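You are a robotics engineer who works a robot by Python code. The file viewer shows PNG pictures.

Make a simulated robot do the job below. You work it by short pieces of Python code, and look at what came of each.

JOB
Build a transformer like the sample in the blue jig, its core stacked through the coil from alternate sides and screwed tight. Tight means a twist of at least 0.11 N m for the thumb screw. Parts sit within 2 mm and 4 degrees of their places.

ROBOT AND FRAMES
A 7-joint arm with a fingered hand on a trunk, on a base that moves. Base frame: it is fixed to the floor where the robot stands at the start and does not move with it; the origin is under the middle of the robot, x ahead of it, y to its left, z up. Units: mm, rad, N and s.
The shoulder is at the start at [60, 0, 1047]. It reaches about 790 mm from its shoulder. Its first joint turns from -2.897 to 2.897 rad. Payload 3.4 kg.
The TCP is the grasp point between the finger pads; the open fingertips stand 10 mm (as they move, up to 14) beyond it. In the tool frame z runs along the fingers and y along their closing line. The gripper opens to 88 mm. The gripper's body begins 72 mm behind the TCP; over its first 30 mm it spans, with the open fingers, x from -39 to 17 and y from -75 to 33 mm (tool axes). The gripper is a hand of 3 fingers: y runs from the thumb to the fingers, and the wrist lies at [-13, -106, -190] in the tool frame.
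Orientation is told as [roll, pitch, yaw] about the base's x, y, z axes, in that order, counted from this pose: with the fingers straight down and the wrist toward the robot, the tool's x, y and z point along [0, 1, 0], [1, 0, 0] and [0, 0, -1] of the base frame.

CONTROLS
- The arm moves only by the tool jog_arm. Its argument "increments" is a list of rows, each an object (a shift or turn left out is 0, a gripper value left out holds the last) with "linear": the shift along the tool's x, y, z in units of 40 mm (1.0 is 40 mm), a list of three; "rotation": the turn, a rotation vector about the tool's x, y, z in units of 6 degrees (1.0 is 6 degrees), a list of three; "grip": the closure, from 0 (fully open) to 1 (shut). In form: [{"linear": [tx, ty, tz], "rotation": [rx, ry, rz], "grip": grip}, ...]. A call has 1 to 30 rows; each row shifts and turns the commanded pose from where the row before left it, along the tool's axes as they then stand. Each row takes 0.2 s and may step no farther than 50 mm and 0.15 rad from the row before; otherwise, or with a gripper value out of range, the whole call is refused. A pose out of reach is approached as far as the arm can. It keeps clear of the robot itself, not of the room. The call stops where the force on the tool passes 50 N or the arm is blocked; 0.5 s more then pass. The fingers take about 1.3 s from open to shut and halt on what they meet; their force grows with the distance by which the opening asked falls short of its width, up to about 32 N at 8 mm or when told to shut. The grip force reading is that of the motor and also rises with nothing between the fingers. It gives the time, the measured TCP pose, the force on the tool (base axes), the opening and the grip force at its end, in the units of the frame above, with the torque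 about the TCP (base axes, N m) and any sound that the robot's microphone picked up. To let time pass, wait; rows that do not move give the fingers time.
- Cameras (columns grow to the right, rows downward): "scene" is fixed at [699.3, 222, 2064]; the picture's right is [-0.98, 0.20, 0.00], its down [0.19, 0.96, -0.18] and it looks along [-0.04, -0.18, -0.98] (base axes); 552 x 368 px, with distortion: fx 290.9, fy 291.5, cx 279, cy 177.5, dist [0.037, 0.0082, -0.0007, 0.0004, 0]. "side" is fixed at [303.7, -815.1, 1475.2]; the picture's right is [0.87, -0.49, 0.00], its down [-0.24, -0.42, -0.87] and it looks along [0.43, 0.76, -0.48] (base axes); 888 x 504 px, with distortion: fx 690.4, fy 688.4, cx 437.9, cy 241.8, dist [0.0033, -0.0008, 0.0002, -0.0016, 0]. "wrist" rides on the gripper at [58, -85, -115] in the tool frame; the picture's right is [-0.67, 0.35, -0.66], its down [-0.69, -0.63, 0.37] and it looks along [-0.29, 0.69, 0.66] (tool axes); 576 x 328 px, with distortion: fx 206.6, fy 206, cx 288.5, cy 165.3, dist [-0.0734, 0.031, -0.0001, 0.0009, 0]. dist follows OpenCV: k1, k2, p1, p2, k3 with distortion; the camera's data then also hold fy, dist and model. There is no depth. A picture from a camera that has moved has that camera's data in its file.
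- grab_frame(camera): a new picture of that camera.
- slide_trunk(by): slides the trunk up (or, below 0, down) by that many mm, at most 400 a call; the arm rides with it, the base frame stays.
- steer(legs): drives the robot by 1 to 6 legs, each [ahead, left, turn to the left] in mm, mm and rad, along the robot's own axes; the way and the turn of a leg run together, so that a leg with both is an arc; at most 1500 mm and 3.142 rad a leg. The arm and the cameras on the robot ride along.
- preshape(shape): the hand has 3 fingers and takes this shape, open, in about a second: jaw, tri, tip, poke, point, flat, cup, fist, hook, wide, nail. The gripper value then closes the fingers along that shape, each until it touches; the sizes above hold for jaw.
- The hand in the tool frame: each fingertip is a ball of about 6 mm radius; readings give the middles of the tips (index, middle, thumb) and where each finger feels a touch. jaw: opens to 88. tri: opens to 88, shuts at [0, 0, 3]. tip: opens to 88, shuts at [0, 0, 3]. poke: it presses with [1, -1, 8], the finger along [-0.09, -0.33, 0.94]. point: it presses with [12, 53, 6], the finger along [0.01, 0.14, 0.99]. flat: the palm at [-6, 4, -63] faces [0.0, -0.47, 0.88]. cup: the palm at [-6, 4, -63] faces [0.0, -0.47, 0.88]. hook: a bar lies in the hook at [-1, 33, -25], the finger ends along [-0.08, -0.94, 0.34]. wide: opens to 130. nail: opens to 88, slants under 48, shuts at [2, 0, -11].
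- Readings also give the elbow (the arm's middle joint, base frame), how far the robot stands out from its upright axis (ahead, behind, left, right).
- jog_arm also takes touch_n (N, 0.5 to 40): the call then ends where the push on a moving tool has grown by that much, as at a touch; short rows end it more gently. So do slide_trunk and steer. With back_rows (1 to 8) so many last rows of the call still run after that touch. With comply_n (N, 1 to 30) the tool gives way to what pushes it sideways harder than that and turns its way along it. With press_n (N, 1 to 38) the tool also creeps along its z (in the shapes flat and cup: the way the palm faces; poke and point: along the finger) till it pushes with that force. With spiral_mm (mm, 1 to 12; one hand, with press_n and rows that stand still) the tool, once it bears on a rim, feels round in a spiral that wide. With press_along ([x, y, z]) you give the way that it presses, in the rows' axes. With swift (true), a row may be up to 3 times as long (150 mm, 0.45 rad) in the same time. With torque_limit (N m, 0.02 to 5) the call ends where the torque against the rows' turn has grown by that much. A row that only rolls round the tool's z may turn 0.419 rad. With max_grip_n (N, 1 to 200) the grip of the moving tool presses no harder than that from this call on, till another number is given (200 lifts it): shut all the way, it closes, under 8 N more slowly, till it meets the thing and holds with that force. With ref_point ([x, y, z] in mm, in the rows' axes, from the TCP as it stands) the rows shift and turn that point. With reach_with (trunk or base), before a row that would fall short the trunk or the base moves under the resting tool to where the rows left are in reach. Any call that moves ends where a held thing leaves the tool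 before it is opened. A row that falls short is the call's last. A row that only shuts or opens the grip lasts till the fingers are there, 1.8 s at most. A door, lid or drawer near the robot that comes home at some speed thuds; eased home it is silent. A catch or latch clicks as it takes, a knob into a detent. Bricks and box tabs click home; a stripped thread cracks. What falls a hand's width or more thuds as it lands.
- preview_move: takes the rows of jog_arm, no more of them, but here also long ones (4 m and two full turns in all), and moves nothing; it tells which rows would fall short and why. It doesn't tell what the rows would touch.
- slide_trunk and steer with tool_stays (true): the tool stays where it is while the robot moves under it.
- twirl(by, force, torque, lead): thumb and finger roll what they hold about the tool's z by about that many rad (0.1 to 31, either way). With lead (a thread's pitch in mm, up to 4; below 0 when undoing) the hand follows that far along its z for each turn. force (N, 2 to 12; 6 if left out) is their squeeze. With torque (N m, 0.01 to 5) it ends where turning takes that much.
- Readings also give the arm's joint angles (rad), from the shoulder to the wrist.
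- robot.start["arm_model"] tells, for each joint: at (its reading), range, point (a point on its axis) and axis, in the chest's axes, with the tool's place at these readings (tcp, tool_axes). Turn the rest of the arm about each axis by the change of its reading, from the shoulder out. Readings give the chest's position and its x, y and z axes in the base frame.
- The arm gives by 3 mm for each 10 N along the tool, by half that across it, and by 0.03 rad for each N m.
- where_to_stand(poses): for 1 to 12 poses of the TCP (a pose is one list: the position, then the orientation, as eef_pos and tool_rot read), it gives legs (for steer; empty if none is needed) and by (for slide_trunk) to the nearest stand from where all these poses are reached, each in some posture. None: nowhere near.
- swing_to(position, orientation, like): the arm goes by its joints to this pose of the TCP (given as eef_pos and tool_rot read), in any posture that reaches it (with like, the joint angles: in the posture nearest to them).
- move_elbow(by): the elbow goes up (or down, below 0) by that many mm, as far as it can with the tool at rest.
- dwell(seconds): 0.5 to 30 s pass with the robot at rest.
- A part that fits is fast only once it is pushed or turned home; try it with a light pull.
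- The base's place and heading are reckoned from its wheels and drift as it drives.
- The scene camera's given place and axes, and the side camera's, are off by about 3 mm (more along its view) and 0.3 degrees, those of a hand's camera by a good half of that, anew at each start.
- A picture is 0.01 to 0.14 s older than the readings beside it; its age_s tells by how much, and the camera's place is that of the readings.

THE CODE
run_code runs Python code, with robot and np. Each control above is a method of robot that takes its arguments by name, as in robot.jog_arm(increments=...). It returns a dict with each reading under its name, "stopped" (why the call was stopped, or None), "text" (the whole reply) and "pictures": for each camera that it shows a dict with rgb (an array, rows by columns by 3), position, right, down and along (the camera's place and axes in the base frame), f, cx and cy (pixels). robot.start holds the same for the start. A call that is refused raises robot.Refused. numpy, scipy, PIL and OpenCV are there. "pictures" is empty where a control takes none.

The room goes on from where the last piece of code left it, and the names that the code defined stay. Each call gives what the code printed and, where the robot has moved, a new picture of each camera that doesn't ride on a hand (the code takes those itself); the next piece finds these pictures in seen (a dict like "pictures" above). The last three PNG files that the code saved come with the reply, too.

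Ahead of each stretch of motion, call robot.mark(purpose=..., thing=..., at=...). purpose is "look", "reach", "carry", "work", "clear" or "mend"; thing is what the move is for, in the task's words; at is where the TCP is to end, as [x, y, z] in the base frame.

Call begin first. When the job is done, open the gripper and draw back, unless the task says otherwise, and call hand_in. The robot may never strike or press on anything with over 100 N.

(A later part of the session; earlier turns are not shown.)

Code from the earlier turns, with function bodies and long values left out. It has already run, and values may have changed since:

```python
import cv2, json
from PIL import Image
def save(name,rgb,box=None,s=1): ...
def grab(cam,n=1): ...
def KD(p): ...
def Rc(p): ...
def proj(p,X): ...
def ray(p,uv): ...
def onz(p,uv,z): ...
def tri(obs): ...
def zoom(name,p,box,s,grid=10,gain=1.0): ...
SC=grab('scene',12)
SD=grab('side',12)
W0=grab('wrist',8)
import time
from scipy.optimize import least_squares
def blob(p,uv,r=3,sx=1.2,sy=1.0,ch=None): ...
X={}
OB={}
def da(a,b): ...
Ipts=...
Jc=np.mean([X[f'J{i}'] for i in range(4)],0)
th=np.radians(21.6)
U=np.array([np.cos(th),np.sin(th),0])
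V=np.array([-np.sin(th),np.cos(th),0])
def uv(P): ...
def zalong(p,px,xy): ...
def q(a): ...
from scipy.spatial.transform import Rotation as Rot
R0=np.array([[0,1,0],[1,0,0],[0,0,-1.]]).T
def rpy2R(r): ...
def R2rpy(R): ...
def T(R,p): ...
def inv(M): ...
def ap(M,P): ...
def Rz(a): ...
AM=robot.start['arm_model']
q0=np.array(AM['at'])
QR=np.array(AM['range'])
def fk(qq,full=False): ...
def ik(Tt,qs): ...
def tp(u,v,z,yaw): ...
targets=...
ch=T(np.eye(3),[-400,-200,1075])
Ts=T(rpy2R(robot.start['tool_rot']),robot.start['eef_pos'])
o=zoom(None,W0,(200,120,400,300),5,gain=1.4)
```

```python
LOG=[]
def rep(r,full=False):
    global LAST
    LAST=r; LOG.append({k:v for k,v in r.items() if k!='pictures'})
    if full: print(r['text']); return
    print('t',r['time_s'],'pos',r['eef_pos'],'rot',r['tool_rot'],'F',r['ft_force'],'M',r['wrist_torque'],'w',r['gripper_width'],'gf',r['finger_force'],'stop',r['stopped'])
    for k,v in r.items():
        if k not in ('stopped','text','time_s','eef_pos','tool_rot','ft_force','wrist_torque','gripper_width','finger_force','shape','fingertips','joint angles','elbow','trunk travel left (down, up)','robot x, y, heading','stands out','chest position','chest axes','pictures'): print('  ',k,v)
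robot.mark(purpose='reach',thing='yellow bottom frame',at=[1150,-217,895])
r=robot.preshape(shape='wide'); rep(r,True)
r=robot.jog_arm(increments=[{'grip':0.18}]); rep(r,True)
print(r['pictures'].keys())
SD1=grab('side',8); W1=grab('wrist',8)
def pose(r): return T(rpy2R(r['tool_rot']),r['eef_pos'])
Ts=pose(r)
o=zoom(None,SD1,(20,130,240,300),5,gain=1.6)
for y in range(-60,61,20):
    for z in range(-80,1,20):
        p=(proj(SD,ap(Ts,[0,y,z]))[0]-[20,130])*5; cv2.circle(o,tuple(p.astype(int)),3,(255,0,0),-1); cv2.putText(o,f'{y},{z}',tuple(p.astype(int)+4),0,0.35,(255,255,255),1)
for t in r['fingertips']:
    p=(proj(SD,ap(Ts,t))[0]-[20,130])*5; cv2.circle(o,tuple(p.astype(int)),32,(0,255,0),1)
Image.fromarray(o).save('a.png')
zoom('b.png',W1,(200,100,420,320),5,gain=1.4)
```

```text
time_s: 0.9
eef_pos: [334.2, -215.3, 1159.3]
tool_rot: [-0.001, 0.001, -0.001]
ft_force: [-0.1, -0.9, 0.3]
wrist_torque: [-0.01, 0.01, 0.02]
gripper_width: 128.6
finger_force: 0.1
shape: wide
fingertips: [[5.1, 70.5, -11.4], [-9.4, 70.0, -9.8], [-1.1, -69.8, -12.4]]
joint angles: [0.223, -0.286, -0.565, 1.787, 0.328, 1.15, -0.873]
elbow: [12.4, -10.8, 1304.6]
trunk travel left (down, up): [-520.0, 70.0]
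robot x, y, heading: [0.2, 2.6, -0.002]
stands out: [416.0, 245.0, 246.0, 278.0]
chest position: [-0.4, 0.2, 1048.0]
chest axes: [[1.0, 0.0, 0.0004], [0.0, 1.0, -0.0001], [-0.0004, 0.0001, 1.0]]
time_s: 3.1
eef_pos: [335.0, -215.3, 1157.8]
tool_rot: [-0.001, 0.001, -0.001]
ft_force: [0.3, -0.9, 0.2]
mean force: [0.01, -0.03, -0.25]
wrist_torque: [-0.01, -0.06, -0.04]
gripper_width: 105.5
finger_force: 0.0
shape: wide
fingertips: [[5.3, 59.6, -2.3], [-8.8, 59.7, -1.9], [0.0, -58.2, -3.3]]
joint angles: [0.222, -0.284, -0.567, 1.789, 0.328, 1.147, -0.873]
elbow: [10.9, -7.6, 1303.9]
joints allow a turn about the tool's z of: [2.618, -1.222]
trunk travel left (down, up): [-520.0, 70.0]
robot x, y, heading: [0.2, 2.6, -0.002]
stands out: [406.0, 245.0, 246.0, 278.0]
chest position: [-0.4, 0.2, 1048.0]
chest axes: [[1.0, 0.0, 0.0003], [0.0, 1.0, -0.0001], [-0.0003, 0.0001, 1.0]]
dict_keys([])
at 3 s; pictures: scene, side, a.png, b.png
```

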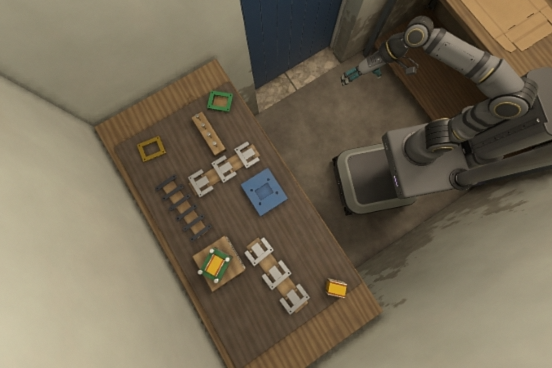

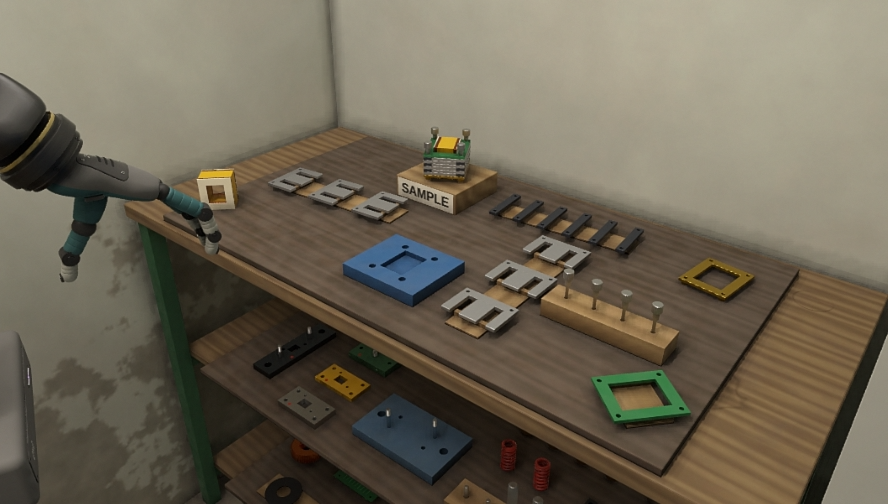

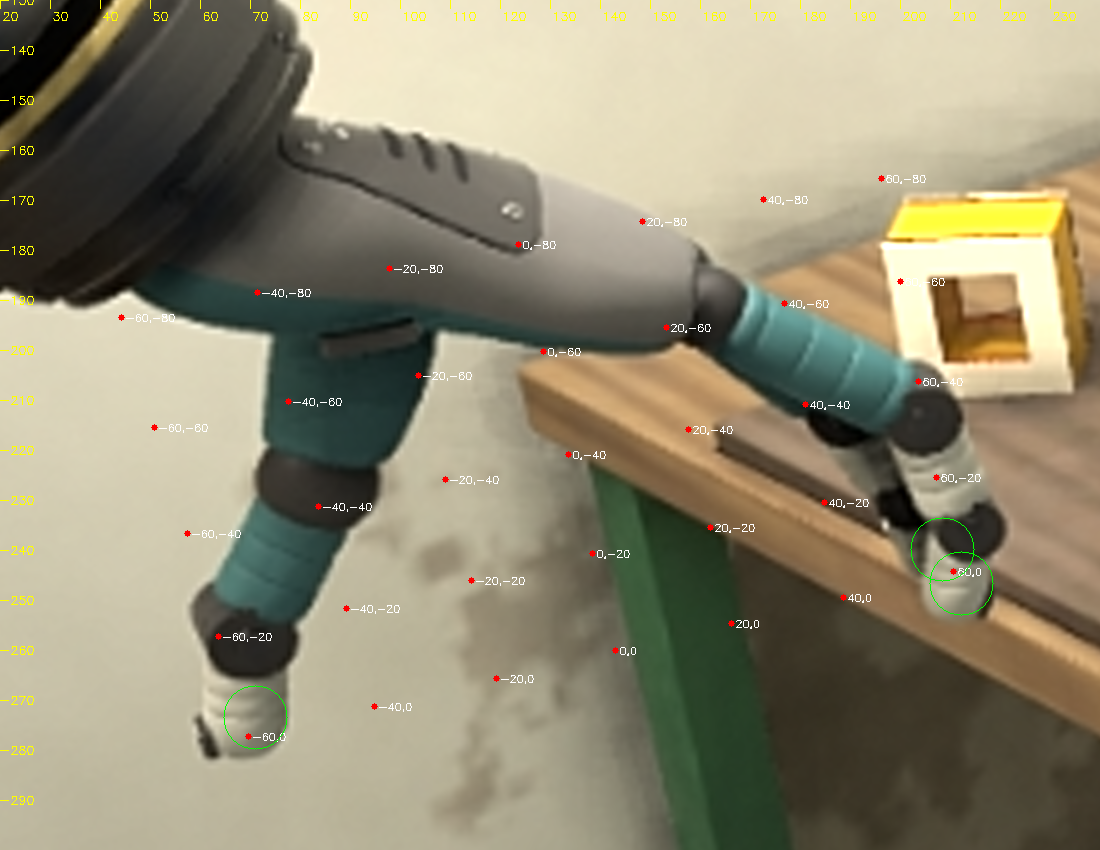

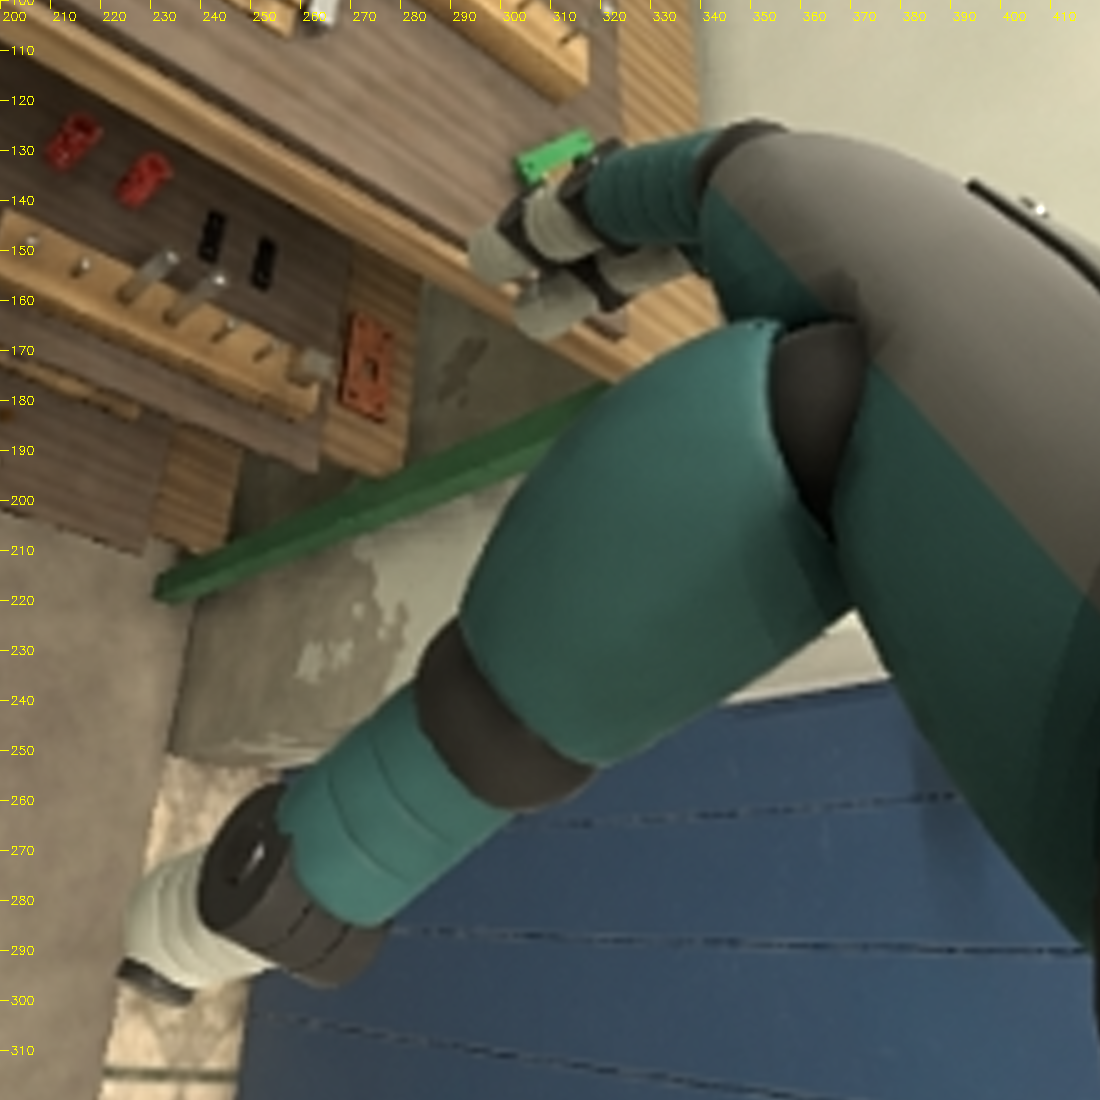

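```python
print('back furniture',q(onz(SC,[(378,50),(432,120)],0)),q(onz(SC,[(440,0),(510,85)],800)))
print('right wall',q(onz(SC,[(256,113),(336,60)],0)))
TB=T(Rz(th),[Jc[0],Jc[1],0])   # table frame -> base frame (fixed cameras' estimate)
goal=ap(TB,[-402,-235,0])
a=th
d=Rz(-a/2)@goal/np.sinc(a/2/np.pi)
print(goal,d)
robot.mark(purpose='reach',thing='yellow bottom frame',at=[1150,-217,895])
r=robot.steer(legs=[[float(d[0]),float(d[1]),float(a)]]); rep(r,True)
print(uv([*r['robot x, y, heading'][:2],0]))
W2=grab('wrist',8); zoom('a.png',W2,(0,0,576,328),2.5,grid=20,gain=1.3)
```

```text
back furniture [[-1363.61  -582.37     0.  ]
 [-1357.78    96.03     0.  ]] [[-1218.66  -338.83   800.  ]
 [-1206.37   182.54   800.  ]]
right wall [[ -295.6   -664.       0.  ]
 [-1045.43  -692.26     0.  ]]
[ 439.07 -315.57    0.  ] [ 374.38 -394.58    0.  ]
time_s: 6.3
eef_pos: [824.7, -385.5, 1157.3]
tool_rot: [-0.001, 0.0, 0.385]
ft_force: [-0.6, 0.2, 0.1]
wrist_torque: [0.01, 0.01, 0.03]
gripper_width: 105.5
finger_force: 0.1
shape: wide
fingertips: [[5.3, 59.6, -2.3], [-8.8, 59.7, -1.9], [0.0, -58.2, -3.3]]
joint angles: [0.223, -0.286, -0.567, 1.791, 0.328, 1.147, -0.874]
elbow: [447.7, -312.9, 1303.5]
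trunk travel left (down, up): [-520.0, 70.0]
robot x, y, heading: [437.5, -308.2, 0.383]
stands out: [406.0, 271.0, 272.0, 278.0]
chest position: [433.4, -311.6, 1048.0]
chest axes: [[0.9274, 0.374, 0.0005], [-0.374, 0.9274, -0.0002], [-0.0005, 0.0, 1.0]]
[-400.75 -227.57    0.  ]
at 6 s; pictures: scene, side, a.png
```

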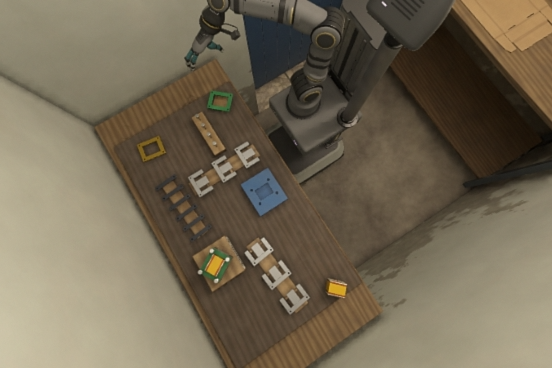

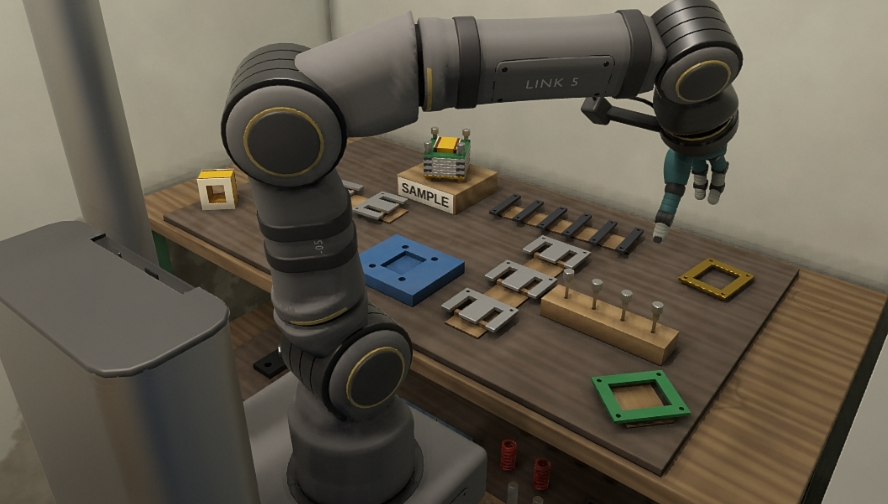

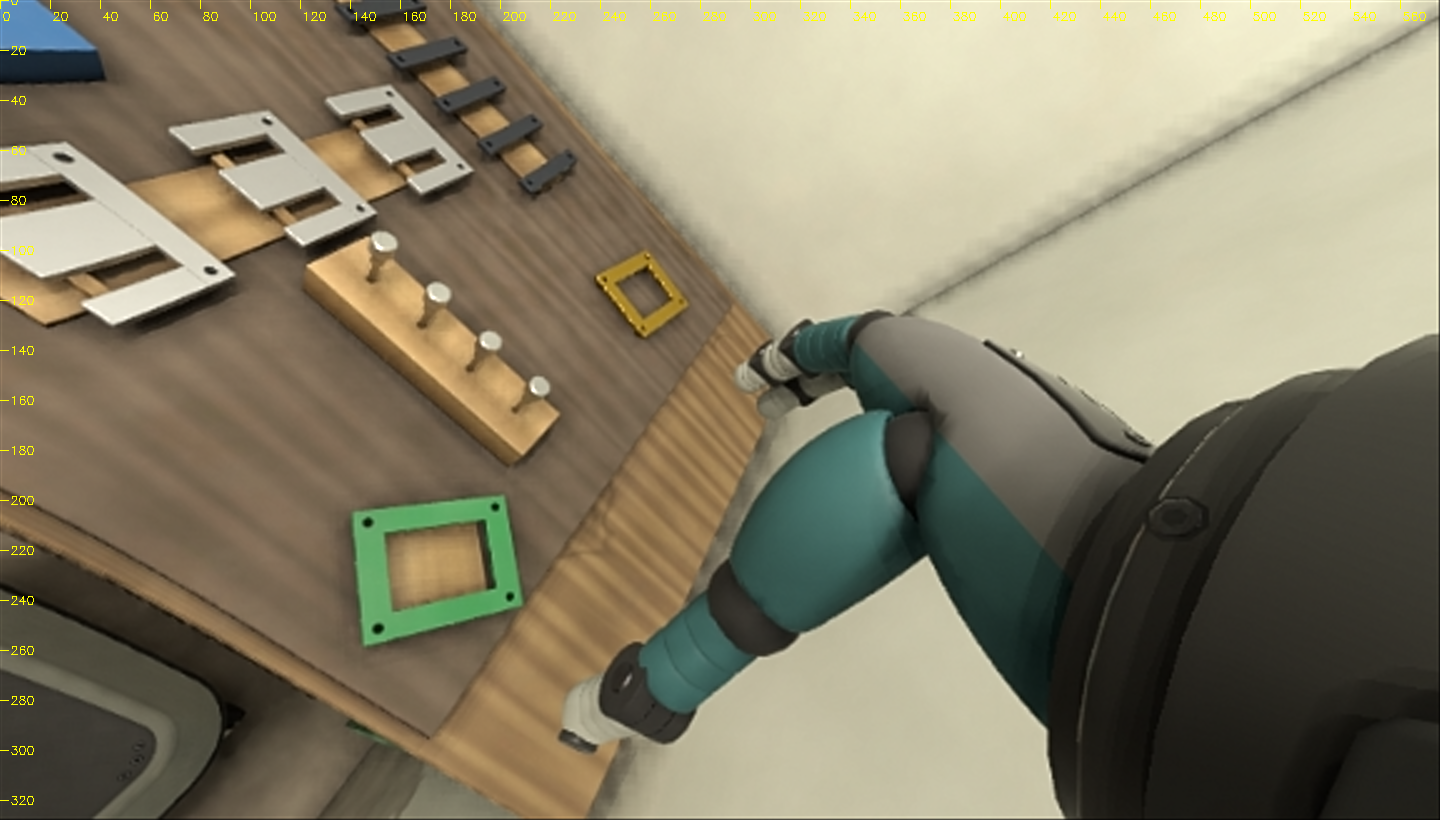

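```python
def camT(p): return T(Rc(p).T,p['position'])
def withT(p,M):
    o=dict(p); o['position']=M[:3,3].copy(); o['right'],o['down'],o['along']=M[:3,0].copy(),M[:3,1].copy(),M[:3,2].copy(); return o
def toT(p,TBx=None): return withT(p,inv(TB if TBx is None else TBx)@camT(p))
def dT(x): return T(Rot.from_rotvec(x[3:6]).as_matrix(),x[:3])
def P2(u,v,z,a): return T(Rz(np.radians(a)),[u,v,z])
def ortho(name,p,M,box,s=8,gain=1.3,grid=8):
    x0,y0,x1,y1=box; W=int((x1-x0)*s);H=int((y1-y0)*s)
    xs,ys=np.meshgrid(x0+np.arange(W)/s,y1-np.arange(H)/s)
    px=proj(p,ap(M,np.c_[xs.ravel(),ys.ravel(),0*xs.ravel()])).astype(np.float32)
    o=cv2.remap(p['f32'],px[:,0].reshape(H,W),px[:,1].reshape(H,W),cv2.INTER_CUBIC)
    o=np.clip(o*gain,0,255).astype(np.uint8).copy()
    if grid:
        for x in range(int(np.ceil(x0/grid))*grid,int(x1)+1,grid):
            cv2.putText(o,str(x),(int((x-x0)*s)-8,12),0,0.4,(255,255,0),1)
            for y in range(int(np.ceil(y0/grid))*grid,int(y1)+1,grid):
                cv2.circle(o,(int(round((x-x0)*s)),int(round((y1-y)*s))),1,(255,0,0),-1)
        for y in range(int(np.ceil(y0/grid))*grid,int(y1)+1,grid): cv2.putText(o,str(y),(2,int((y1-y)*s)+4),0,0.4,(255,255,0),1)
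    if name: Image.fromarray(o).save(name)
    return o
XT={k:uv(v) for k,v in X.items()}
w2=toT(W2); sd=toT(SD); sc=toT(SC)
w2obs={'G0':(151,251.5),'G1':(204,238.5),'G2':(198,202.8),'G3':(147,209),'A0a':(84.2,108.2),'A0b':(25,63),'A1a':(144.3,83.5),'A1b':(106.8,48.3),'A2a':(184,66.5),'A2b':(156,37.6),'Y0':(255.8,130.5),'Y1':(272.5,120.4),'Y2':(259,103),'Y3':(241.4,111.5)}
w2o={k:blob(W2,v,4 if k[:2]=='A0' else 3 if k[0]=='G' or k[:2]=='A1' else 2,1.3,1.3) for k,v in w2obs.items()}
def f(x): return (proj(withT(w2,camT(w2)@dT(x)),[XT[k] for k in w2o])-np.array(list(w2o.values()))).ravel()
s=least_squares(f,np.zeros(6)); print(s.x,s.fun.reshape(-1,2).T)
w2c=withT(w2,camT(w2)@dT(s.x)); print(w2c['position']-w2['position'],np.degrees(Rot.from_matrix(camT(w2c)[:3,:3]@camT(w2)[:3,:3].T).as_rotvec()))
a=ortho(None,w2c,P2(111.3-32,-168.8,900.7,90),(-56,-48,56,36),7); b=ortho(None,sd,P2(1.3-32,-168.9,901,90),(-56,-48,56,36),7)
c=ortho(None,w2c,P2(1.3-32,-168.9,901,90),(-56,-48,56,36),7); d=ortho(None,sc,P2(111.3-32,-168.8,900.7,90),(-56,-48,56,36),7,gain=1)
Image.fromarray(np.vstack([np.hstack([a,b]),np.hstack([c,d])])).save('a.png')
g=np.mean([XT[f'G{i}'] for i in range(4)],0)
a=ortho(None,w2c,P2(*g,-42),(-56,-48,56,48),7); b=ortho(None,sd,P2(*g,-42),(-56,-48,56,48),7)
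Image.fromarray(np.hstack([a,b])).save('b.png')
```

```text
[ 7.49  4.31 -0.65 -0.01  0.    0.  ] [[-0.22  0.09 -0.27  0.26  0.09 -0.08  0.   -0.19  0.15 -0.13  1.18 -0.35 -0.3  -0.09]
 [ 0.08 -0.52  0.36 -0.34  0.01  0.13 -0.01 -0.14  0.07 -0.07  0.75 -0.   -0.5   0.35]]
[-0.5  -7.78  3.76] [-0.2   0.17 -0.38]
at 6 s; pictures: a.png, b.png
```

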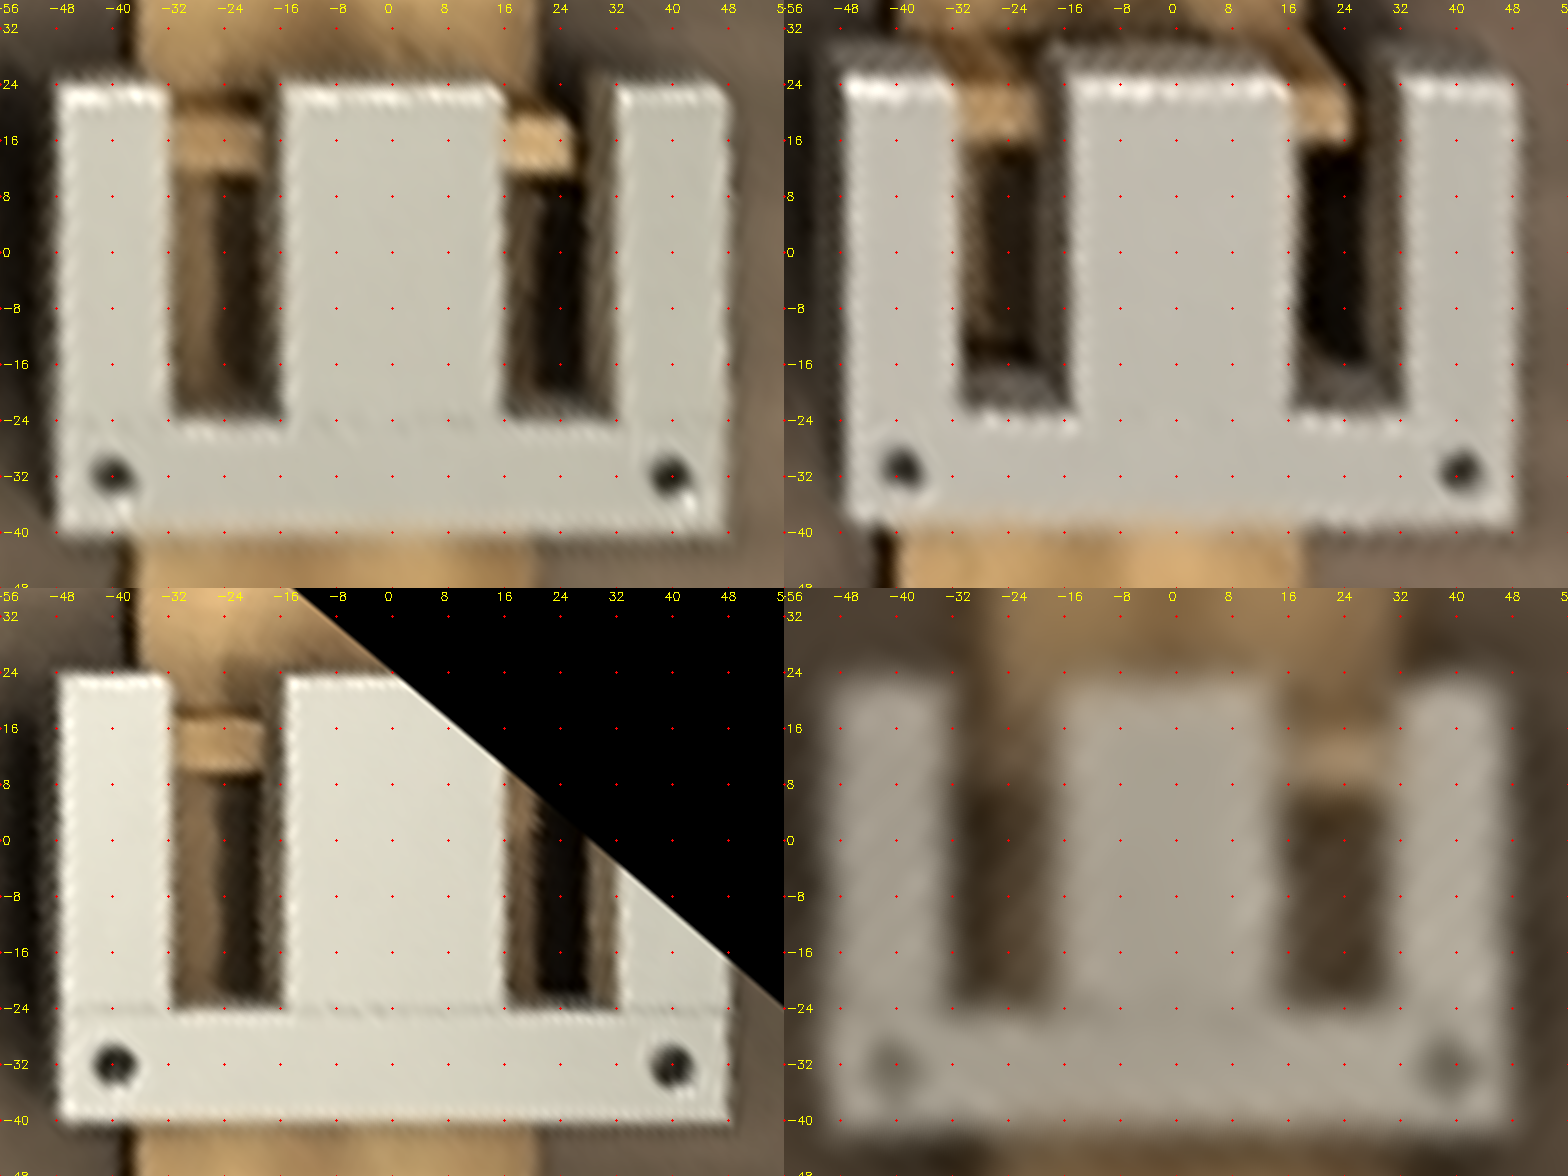

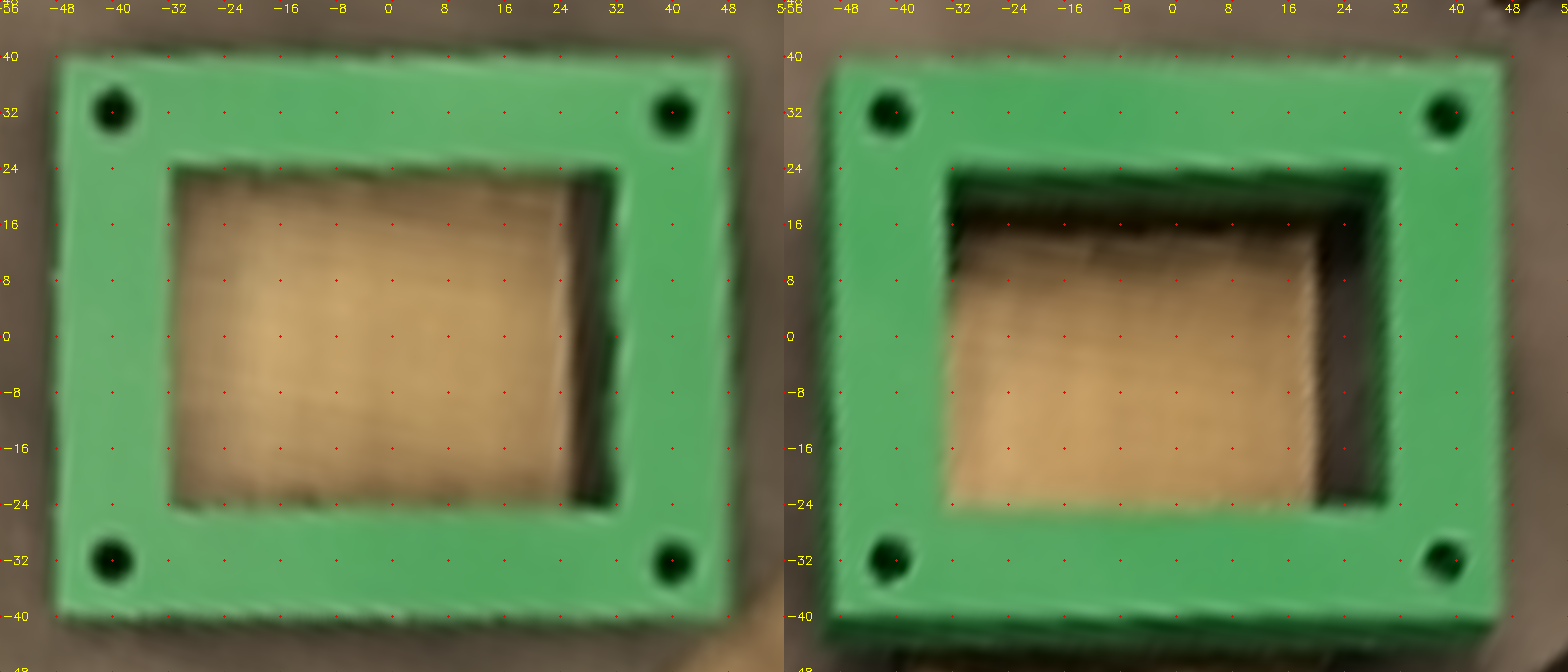

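```python
from scipy.ndimage import map_coordinates, gaussian_filter1d
def rect(a,b,cy=0): return np.array([[-a,cy-b],[a,cy-b],[a,cy+b],[-a,cy+b]],float)
H4=[(-40,-32),(40,-32),(40,32),(-40,32)]
SH={
 'E':dict(loops=[np.array([[-48,-40],[48,-40],[48,24],[32,24],[32,-24],[16,-24],[16,24],[-16,24],[-16,-24],[-32,-24],[-32,24],[-48,24]],float)],holes=[(-40,-32,3),(40,-32,3)],t=6,
          boxes=[(-48,48,-40,-24),(-48,-32,-24,24),(32,48,-24,24),(-16,16,-24,24)]),
 'I':dict(loops=[rect(48,8)],holes=[(-40,0,3),(40,0,3)],t=6,boxes=[(-48,48,-8,8)]),
 'G':dict(loops=[rect(48,40),rect(32,24)[::-1]],holes=[(x,y,3) for x,y in H4],t=5,boxes=[(-48,48,-40,-24),(-48,48,24,40),(-48,-32,-24,24),(32,48,-24,24)]),
 'Y':dict(loops=[rect(48,40),rect(32,24)[::-1]],holes=[(x,y,2.5) for x,y in H4],t=4,boxes=[(-48,48,-40,-24),(-48,48,24,40),(-48,-32,-24,24),(32,48,-24,24)]),
 'J':dict(loops=[rect(65,75),rect(31.7,23.7)[::-1]],holes=[(x,y,5.2) for x,y in H4],t=22,boxes=[(-65,65,-75,75)]),
}
def samples(sh,step=2.0,bottom=False):
    P=[];N=[];K=[];ID=[]; e=0
    for li,L in enumerate(sh['loops']):
        for i in range(len(L)):
            a,b=L[i],L[(i+1)%len(L)]; l=np.linalg.norm(b-a); d=(b-a)/l; n=np.array([d[1],-d[0]])
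            for s in np.linspace(2.5,l-2.5,max(2,int((l-5)/step))):
                P.append([*(a+d*s),0]);N.append([*n,0]);K.append(0);ID.append(e)
                if bottom and li==0: P.append([*(a+d*s),-sh['t']]);N.append([*n,0]);K.append(2);ID.append(100+e)
            e+=1
    for x,y,r in sh['holes']:
        for a in np.linspace(0,2*np.pi,14,endpoint=False):
            P.append([x+r*np.cos(a),y+r*np.sin(a),0]);N.append([-np.cos(a),-np.sin(a),0]);K.append(1);ID.append(e)
        e+=1
    return np.array(P),np.array(N),np.array(K),np.array(ID)
def occluded(Pw,C,occ):
    # occ: list of (M,(x0,x1,y0,y1,z0,z1))
    o=np.zeros(len(Pw),bool)
    for M,b in occ:
        Mi=inv(M); p=ap(Mi,Pw); c=ap(Mi,C); d=c-p; L=np.linalg.norm(d,axis=1); d=d/L[:,None]; d[np.abs(d)<1e-9]=1e-9
        lo=np.array(b[0::2]);hi=np.array(b[1::2])
        t1=(lo-p)/d;t2=(hi-p)/d
        tn=np.minimum(t1,t2).max(1);tf=np.maximum(t1,t2).min(1)
        o|=(tf>np.maximum(tn,0)+0.6)&(tn<L)
    return o
def boxes(sh,M,m=0): return [(M,(b[0]-m,b[1]+m,b[2]-m,b[3]+m,-sh['t'],0)) for b in sh['boxes']]
def findedges(p,sh,M,R=2.5,mask=None,occ=(),step=2.0,bottom=False,thr=6,sel=None):
    P,N,K,ID=sh['samp'] if 'samp' in sh else samples(sh,step,bottom)
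    Pw=ap(M,P);Nw=N@M[:3,:3].T; C=p['position']
    Tw=np.cross(Nw,M[:3,2]) if 'tang' not in sh else sh['tang']@M[:3,:3].T
    front=((Pw-C)@p['along'])>0.3*np.linalg.norm(Pw-C,axis=1)
    a=proj(p,Pw); t=proj(p,Pw+0.1*Tw)-a; t/=np.linalg.norm(t,axis=1,keepdims=True)+1e-12
    n=np.c_[t[:,1],-t[:,0]]; nn=proj(p,Pw+0.1*Nw)-a; n*=np.where((n*nn).sum(1)<0,-1,1)[:,None]
    vis=((C-Pw)*Nw).sum(1)>0     # side face visible
    Hh,Ww=p['f32'].shape[:2]
    ok=front&(a[:,0]>3)&(a[:,0]<Ww-4)&(a[:,1]>3)&(a[:,1]<Hh-4)&~((K==2)&~vis)
    if sel is not None: ok&=sel(P,N,K,ID)
    occ=list(occ)
    if bottom: occ=occ+boxes(sh,M)
    if occ: ok&=~occluded(Pw+Nw*0.2,C,occ)
    if mask is not None:
        ai=np.clip(np.round(a).astype(int),0,[Ww-1,Hh-1]); ok&=~mask[ai[:,1],ai[:,0]]
    idx=np.where(ok)[0]
    if len(idx)==0: return None
    ss=np.arange(-R-1.5,R+1.51,0.2)
    prof=0
    for tt in (-0.6,0,0.6):
        xy=a[idx,None,:]+n[idx,None,:]*ss[None,:,None]+tt*t[idx,None,:]*(K[idx]!=1)[:,None,None]
        prof=prof+cv2.remap(p['f32'],xy[...,0].astype(np.float32),xy[...,1].astype(np.float32),cv2.INTER_CUBIC)/3
    g=np.linalg.norm(gaussian_filter1d(prof,2.2,axis=1,order=1,mode='nearest'),axis=2)/0.2/1.732
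    pk=(g[:,1:-1]>g[:,:-2])&(g[:,1:-1]>=g[:,2:])&(np.abs(ss[1:-1])<=R)
    sc_=np.where(pk,g[:,1:-1]*np.exp(-ss[1:-1]**2/(2*(0.6*R)**2)),0)
    j=sc_.argmax(1)+1; ii=np.arange(len(idx)); good=(sc_.max(1)>0)&(g[ii,j]>thr)
    den=g[ii,j-1]-2*g[ii,j]+g[ii,j+1]; den[np.abs(den)<1e-9]=-1e-9
    off=ss[j]+0.2*0.5*(g[ii,j-1]-g[ii,j+1])/den
    idx=idx[good];off=off[good]
    if len(idx)==0: return None
    w=np.where(vis[idx],0.6,1.0)*np.where(K[idx]==1,0.8,1)*np.clip(g[ii,j][good]/15,0.3,1)
    return dict(P=P[idx],n=n[idx],m=a[idx]+n[idx]*off[:,None],w=w,K=K[idx],ID=ID[idx],off=off,vis=vis[idx],N=N[idx])
def eres(p,M,E,b=(0,0)):
    return (((proj(p,ap(M,E['P']))-E['m'])*E['n']).sum(1)+np.where(E['K']==1,b[1],b[0]))
def draw(name,p,items,box=None,s=4,gain=1.3,edges=()):
    if box is None:
        A=np.vstack([proj(p,ap(M,samples(sh)[0])) for sh,M in items]); box=(max(0,int(A[:,0].min())-12),max(0,int(A[:,1].min())-12),min(p['f32'].shape[1],int(A[:,0].max())+12),min(p['f32'].shape[0],int(A[:,1].max())+12))
        s=min(1300/(box[2]-box[0]),1000/(box[3]-box[1]),10)
    o=zoom(None,p,box,s,grid=20,gain=gain)
    def pl(Pw,col):
        if (((Pw-p['position'])@p['along'])<=0.3*np.linalg.norm(Pw-p['position'],axis=1)).any(): return
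        cv2.polylines(o,[np.round((proj(p,Pw)-box[:2])*s*16).astype(np.int32)],False,col,1,cv2.LINE_AA,4)
    for sh,M in items:
        for L in sh['loops']:
            for i in range(len(L)):
                a,b=L[i],L[(i+1)%len(L)]; pp=a+(b-a)*np.linspace(0,1,10)[:,None]; pl(ap(M,np.c_[pp,np.zeros(10)]),(255,0,0))
        for x,y,r in sh['holes']:
            a=np.linspace(0,2*np.pi,20); pl(ap(M,np.c_[x+r*np.cos(a),y+r*np.sin(a),0*a]),(255,0,0))
    for E in edges:
        if E is None: continue
        for m in E['m']: cv2.circle(o,tuple(np.round((m-box[:2])*s).astype(int)),1,(0,255,255),-1)
    if name: Image.fromarray(o).save(name)
    return o
# world model in the table frame
OBJ={}
def fromholes(a,b,shift):
    d=XT[b]-XT[a]; an=np.arctan2(d[1],d[0]); c=(XT[a]+XT[b])/2; return T(Rz(an),c+Rz(an)@[0,shift,0])
OBJ['J']=('J',P2(0,0,905,0))
for i in range(3):
    OBJ[f'A{i}']=('E',fromholes(f'A{i}a',f'A{i}b',32)); OBJ[f'B{i}']=('E',fromholes(f'B{i}b',f'B{i}a',32))
for i in range(6): OBJ[f'I{i}']=('I',fromholes(f'I{i}a',f'I{i}b',0))
OBJ['G']=('G',fromholes('G0','G1',32)); OBJ['Y']=('Y',fromholes('Y0','Y1',32))
for k,(s_,M) in OBJ.items():
    if k[0] in 'ABIG': M[2,3]=901
def show(M): return np.r_[M[:3,3],np.degrees(Rot.from_matrix(M[:3,:3]).as_euler('xyz'))]
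def polymask(polys,shape=(328,576)):
    m=np.zeros(shape,np.uint8)
    for pl in polys: cv2.fillPoly(m,[np.array(pl,np.int32)],1)
    return m>0
MW105=polymask([[(290,148),(300,137),(320,124),(350,120),(400,130),(462,176),(500,155),(576,128),(576,328),(415,328),(415,295),(368,226),(322,256),(280,290),(270,301),(238,304),(219,298),(221,275),(255,252),(280,235),(292,205),(320,174),(303,171),(298,160)]])
def bundle(views,objs,iters=(3,2,1.5,1.2),zgroups=None,verbose=True):
    # views: list of dict(p=,mask=,names=,prior=(T0,sig_t,sig_r),occ=)
    on=list(objs); zg=zgroups or {}
    gs=sorted(set(zg.values()))
    for R in iters:
        Es=[]
        for vi,v in enumerate(views):
            for k in v['names']:
                E=findedges(v['p'],SH[OBJ[k][0]],OBJ[k][1],R,v.get('mask'),v.get('occ',()),step=v.get('step',3))
                if E is not None: Es.append((vi,k,E))
        nv=len(views);no=len(on)
        def unpack(x):
            ps=[withT(v['p'],camT(v['p'])@dT(x[8*i:8*i+6]*[1,1,1,1e-3,1e-3,1e-3])) for i,v in enumerate(views)]
            Ms={k:OBJ[k][1] for k in OBJ}
            for i,k in enumerate(on):
                y=x[8*nv+4*i:8*nv+4*i+4]; z=x[8*nv+4*no+gs.index(zg[k])] if k in zg else y[2]
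                Ms[k]=OBJ[k][1]@T(Rz(y[3]*1e-2),[y[0],y[1],z])
            return ps,Ms
        def f(x):
            ps,Ms=unpack(x); r=[eres(ps[vi],Ms[k],E,x[8*vi+6:8*vi+8])*E['w']/0.25 for vi,k,E in Es]
            for i,v in enumerate(views):
                T0,st,sr=v['prior']; D=inv(T0)@camT(ps[i]); r.append(np.r_[D[:3,3]/st,Rot.from_matrix(D[:3,:3]).as_rotvec()/np.radians(sr),x[8*i+6:8*i+8]/0.3])
            r.append(x[8*nv:]*0.01)
            return np.concatenate(r)
        s=least_squares(f,np.zeros(8*nv+4*no+len(gs)),loss='soft_l1',max_nfev=12)
        ps,Ms=unpack(s.x)
        for v,p in zip(views,ps): v['p']=p
        for k in on: OBJ[k]=(OBJ[k][0],Ms[k])
    if verbose:
        for i,v in enumerate(views):
            rr=np.concatenate([eres(ps[vi],Ms[k],E,s.x[8*vi+6:8*vi+8]) for vi,k,E in Es if vi==i]); D=camT(v['p'])@inv(v['prior'][0])
            print('view',i,len(rr),'mad',np.median(np.abs(rr)).round(3),'bias',s.x[8*i+6:8*i+8],'dpos',v['p']['position']-v['prior'][0][:3,3],'drot',np.degrees(Rot.from_matrix(D[:3,:3]).as_rotvec()))
        for k in on: print(k,show(OBJ[k][1]))
    return Es
w0=toT(W0)
allk=list(OBJ)
VS=[dict(p=sd,names=allk,prior=(camT(sd),4,0.3)),dict(p=sc,names=allk,prior=(camT(sc),4,0.3),step=5),
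    dict(p=w2c,mask=MW105,names=['A0','A1','A2','I0','I1','I2','I3','G','Y','J'],prior=(camT(w2),10,0.5)),
    dict(p=w0,names=['J','A0','A1','A2'],prior=(camT(w0),2,0.2))]
t0=time.time()
Es=bundle(VS,[k for k in allk if k!='J'],zgroups={k:k[0] for k in allk if k[0] in 'ABI'})
print(time.time()-t0)
items=[(SH[s_],M) for s_,M in OBJ.values()]
draw('a.png',VS[0]['p'],items,(330,190,660,345),4.5,edges=[E for vi,k,E in Es if vi==0])
draw('b.png',VS[2]['p'],items,(0,0,290,270),4.5,edges=[E for vi,k,E in Es if vi==2])
```

```text
view 0 2347 mad 0.115 bias [ 0.03 -0.04] dpos [-2.46 -2.12  1.22] drot [-0.03 -0.09 -0.02]
view 1 1503 mad 0.096 bias [ 0.03 -0.07] dpos [ 0.46 -1.34  3.15] drot [0.13 0.08 0.1 ]
view 2 1340 mad 0.1 bias [-0.01  0.01] dpos [ -0.71 -10.28   3.21] drot [ 0.03  0.09 -0.25]
view 3 817 mad 0.094 bias [ 0.08 -0.11] dpos [-3.69 -4.78  3.41] drot [-0.14  0.13 -0.14]
A0 [ -30.39 -169.05  900.95    0.      0.     89.92]
B0 [ 142.51  178.7   900.81    0.      0.   -174.35]
A1 [  79.55 -169.06  900.95    0.      0.     89.93]
B1 [ 131.68  288.09  900.81    0.      0.   -174.23]
A2 [ 189.46 -169.05  900.95    0.      0.     89.87]
B2 [ 120.95  397.5   900.81    0.      0.   -174.29]
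I0 [ 314.92 -246.81  900.58    0.      0.      4.31]
I1 [ 311.25 -196.92  900.58    0.      0.      4.29]
I2 [ 307.54 -147.01  900.58    0.      0.      4.42]
I3 [303.91 -97.2  900.58   0.     0.     4.18]
I4 [300.1  -47.3  900.58   0.     0.     4.43]
I5 [296.31   2.58 900.58   0.     0.     4.24]
G [ -50.07 -432.63  900.4     0.      0.    -42.11]
Y [ 296.95 -405.94  893.99    0.      0.     -8.75]
29.03938055038452
at 6 s; pictures: a.png, b.png
```

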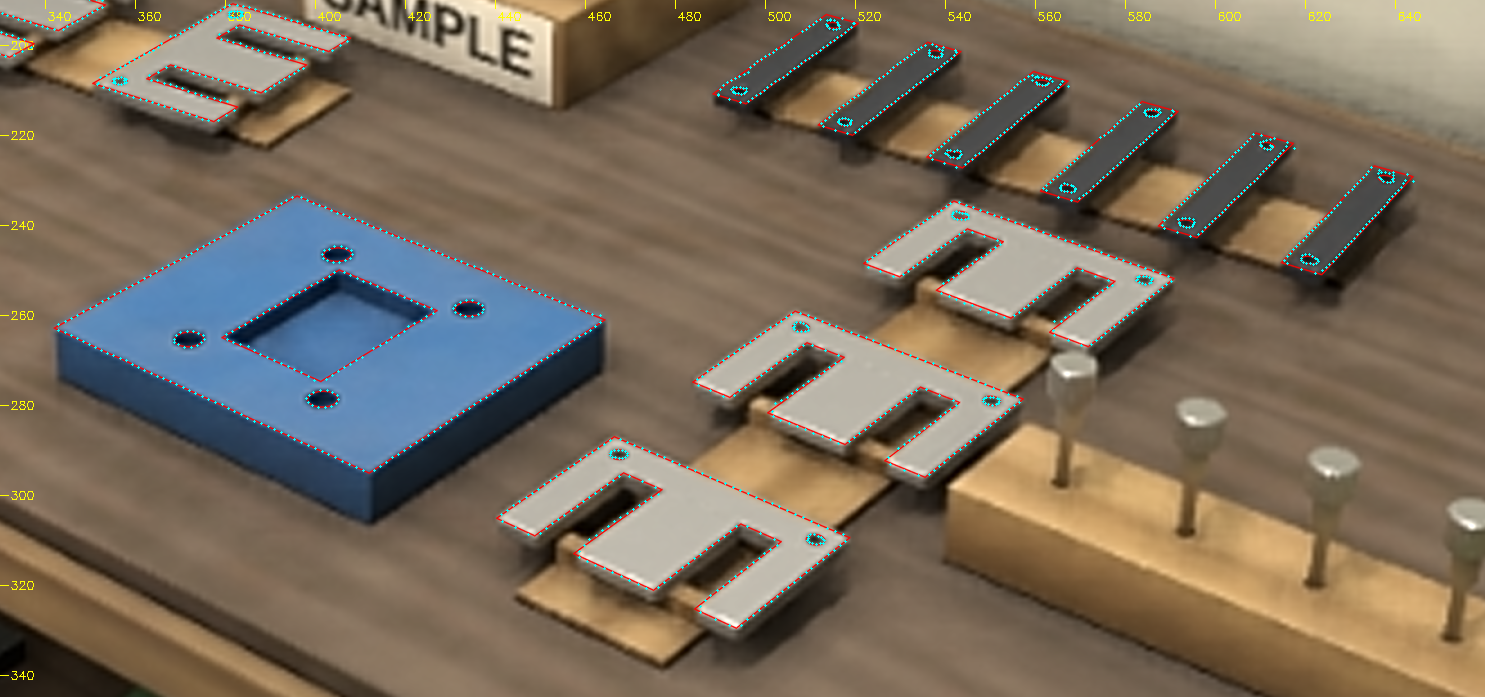

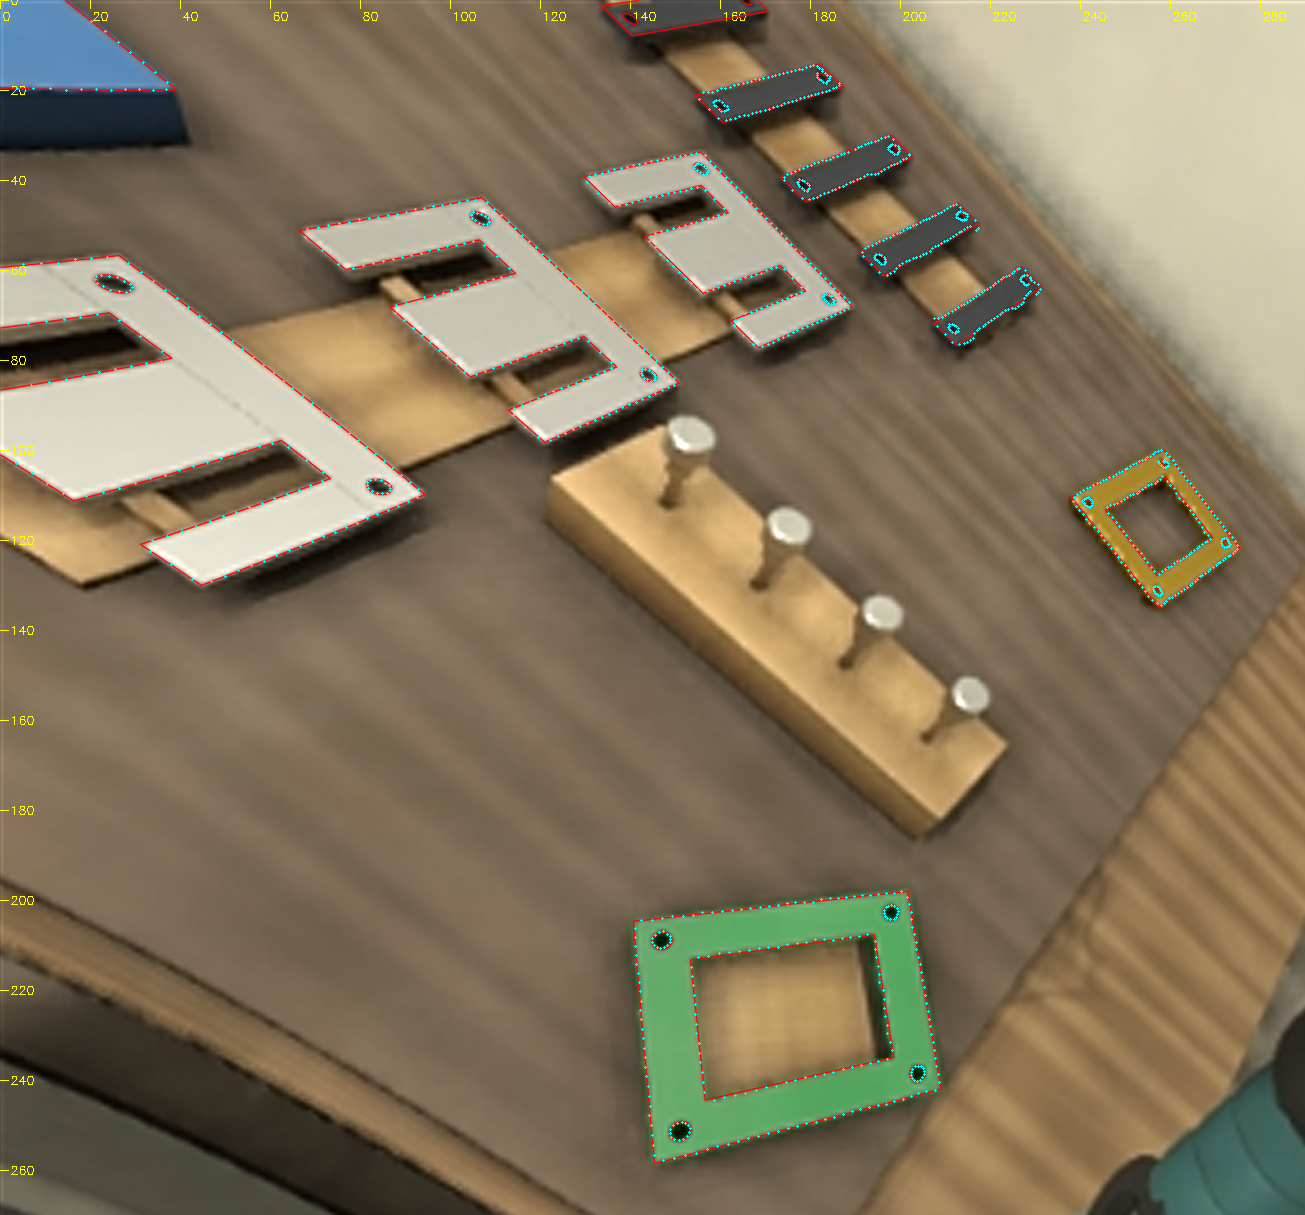

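```python
sdc=VS[0]['p']; scc=VS[1]['p']; w2c=VS[2]['p']; w0c=VS[3]['p']
def vplane(M,p0,ang): # vertical plane through local p0, x axis along ang
    a=np.radians(ang); return M@T(np.array([[np.cos(a),np.sin(a),0],[0,0,1],[np.sin(a),-np.cos(a),0]]).T,p0)
def tb(o,W):
    return np.hstack([o,np.zeros((o.shape[0],W-o.shape[1],3),np.uint8)])
rows=[ortho(None,sdc,vplane(OBJ['J'][1],[-65,0,0],-90),(-80,-28,80,6),9,2,grid=4),
 ortho(None,sdc,vplane(OBJ['J'][1],[31.7,0,0],-90),(-40,-16,40,6),9,2,grid=4),
 ortho(None,sdc,vplane(OBJ['A0'][1],[0,24,0],180),(-56,-20,56,6),9,1.5,grid=4),
 ortho(None,sdc,vplane(OBJ['G'][1],[0,-40,0],0),(-56,-20,56,6),9,2,grid=4),
 ortho(None,sdc,vplane(OBJ['Y'][1],[-48,0,0],-90),(-56,-16,56,6),9,2,grid=4)]
Image.fromarray(np.vstack([tb(o,1440) for o in rows])).save('a.png')
# coil: front flange corners in side view
fl=np.array([(196.3,178.7),(229.9,177.6),(234.7,208.3),(201.8,209.9)]); wn=np.array([(205.5,185.4),(223.2,184.7),(225.9,201.7),(208.6,202.6)])
def f(x):
    M=P2(x[0],x[1],883,x[2]); w,h,ww,z0,z1,L=x[3:]
    A=[[-w,-L,h],[w,-L,h],[w,-L,0],[-w,-L,0],[-ww,-L,z1],[ww,-L,z1],[ww,-L,z0],[-ww,-L,z0],[-w,L,h],[w,L,h]]
    r1=proj(sdc,ap(M,A))-np.vstack([fl,wn,[(200.7,168.8),(233.5,167.8)]])
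    r2=proj(scc,ap(M,[[-w,-L,h],[w,-L,h],[-w,L,h],[w,L,h]]))-[(346.8,283.6),(329.6,280),(344.5,297.6),(327.4,294.4)]
    return np.r_[r1.ravel(),r2.ravel()]
s=least_squares(f,[-32,454,-45,31,66,17,14,52,23]); print(s.x,s.fun)
coil0=s.x
# screws
scr={0:((568.6,270.8),(153.2,96.5),(565.6,297.7),(148.2,112.3)),1:((596.8,281.4),(175.3,116.8),(593.6,308.3),(168.5,130)),2:((626.2,292.4),(196.2,136.2),(622.2,320),(188,147.7)),3:((657.4,304.2),(215.8,154.3),(652.8,332),(205.9,164.2))}
for k,(a,b,c,d) in scr.items(): print(tri([(sdc,a),(w2c,b)]),tri([(sdc,c),(w2c,d)]))
# sample
smp=[tri([(sdc,a),(scc,b)]) for a,b in [((427.3,142.6),(227,258.8)),((460.7,144.2),(211.2,250.3)),((465.7,129.8),(199.6,271.6)),((434.3,128.2),(215.6,280.2))]]
for x in smp: print(x)
c=np.mean([x[0] for x in smp],0); d=(smp[3][0]+smp[2][0]-smp[0][0]-smp[1][0]); an=np.degrees(np.arctan2(d[1],d[0])); print(c,an)
MS=P2(*c,an)
Image.fromarray(np.hstack([ortho(None,sdc,vplane(MS,[-48,0,0],-90),(-48,-84,48,4),9,1.5,grid=4),ortho(None,sdc,vplane(MS,[-40,0,0],-90),(-44,-84,44,4),9,1.5,grid=4)])).save('b.png')
p3=tri([(sdc,scr[3][0]),(w2c,scr[3][1])])[0]
dd=p3-sdc['position']
ortho('c.png',sdc,vplane(np.eye(4),[p3[0],p3[1],900],np.degrees(np.arctan2(dd[1],dd[0]))-90),(-20,-20,20,68),12,1.5,grid=4)
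```

```text
[-31.79 452.88 -44.11  31.01  65.69  16.27  15.37  51.46  24.26] [-0.11  0.25  0.06 -0.16  0.16  0.19  0.12  0.22 -0.03  0.06 -0.11 -0.04 -0.01  0.04 -0.09 -0.02  0.12  0.17  0.01 -0.24 -0.23  0.22  0.09  0.2
  0.08  0.22  0.16 -0.28]
(array([  63.34, -262.91,  959.52]), [array([-0.16, -0.04]), array([0.15, 0.09])]) (array([  63.48, -263.28,  913.02]), [array([0.16, 0.04]), array([-0.14, -0.08])])
(array([  64.47, -307.48,  958.64]), [array([-0.12, -0.01]), array([0.1 , 0.04])]) (array([  64.87, -307.82,  912.83]), [array([-0.17, -0.02]), array([0.14, 0.05])])
(array([  64.22, -352.59,  958.94]), [array([ 0.15, -0.01]), array([-0.12, -0.03])]) (array([  64.5 , -353.17,  912.85]), [array([ 0.22, -0.01]), array([-0.17, -0.04])])
(array([  64.73, -397.39,  958.42]), [array([ 0.14, -0.03]), array([-0.11, -0.01])]) (array([  63.9 , -398.1 ,  913.32]), [array([-0.16,  0.02]), array([0.11, 0.02])])
(array([ 239.22,  147.54, 1005.19]), [array([ 0.27, -0.04]), array([0.15, 0.03])])
(array([ 271.17,   92.21, 1005.88]), [array([ 0.11, -0.02]), array([0.06, 0.02])])
(array([ 340.46,  132.41, 1006.29]), [array([ 0.22, -0.05]), array([0.13, 0.03])])
(array([ 308.42,  187.14, 1006.06]), [array([ 0.21, -0.04]), array([0.12, 0.03])])
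[ 289.82  139.83 1005.85] 29.95194317626882
at 6 s; pictures: a.png, b.png, c.png
```

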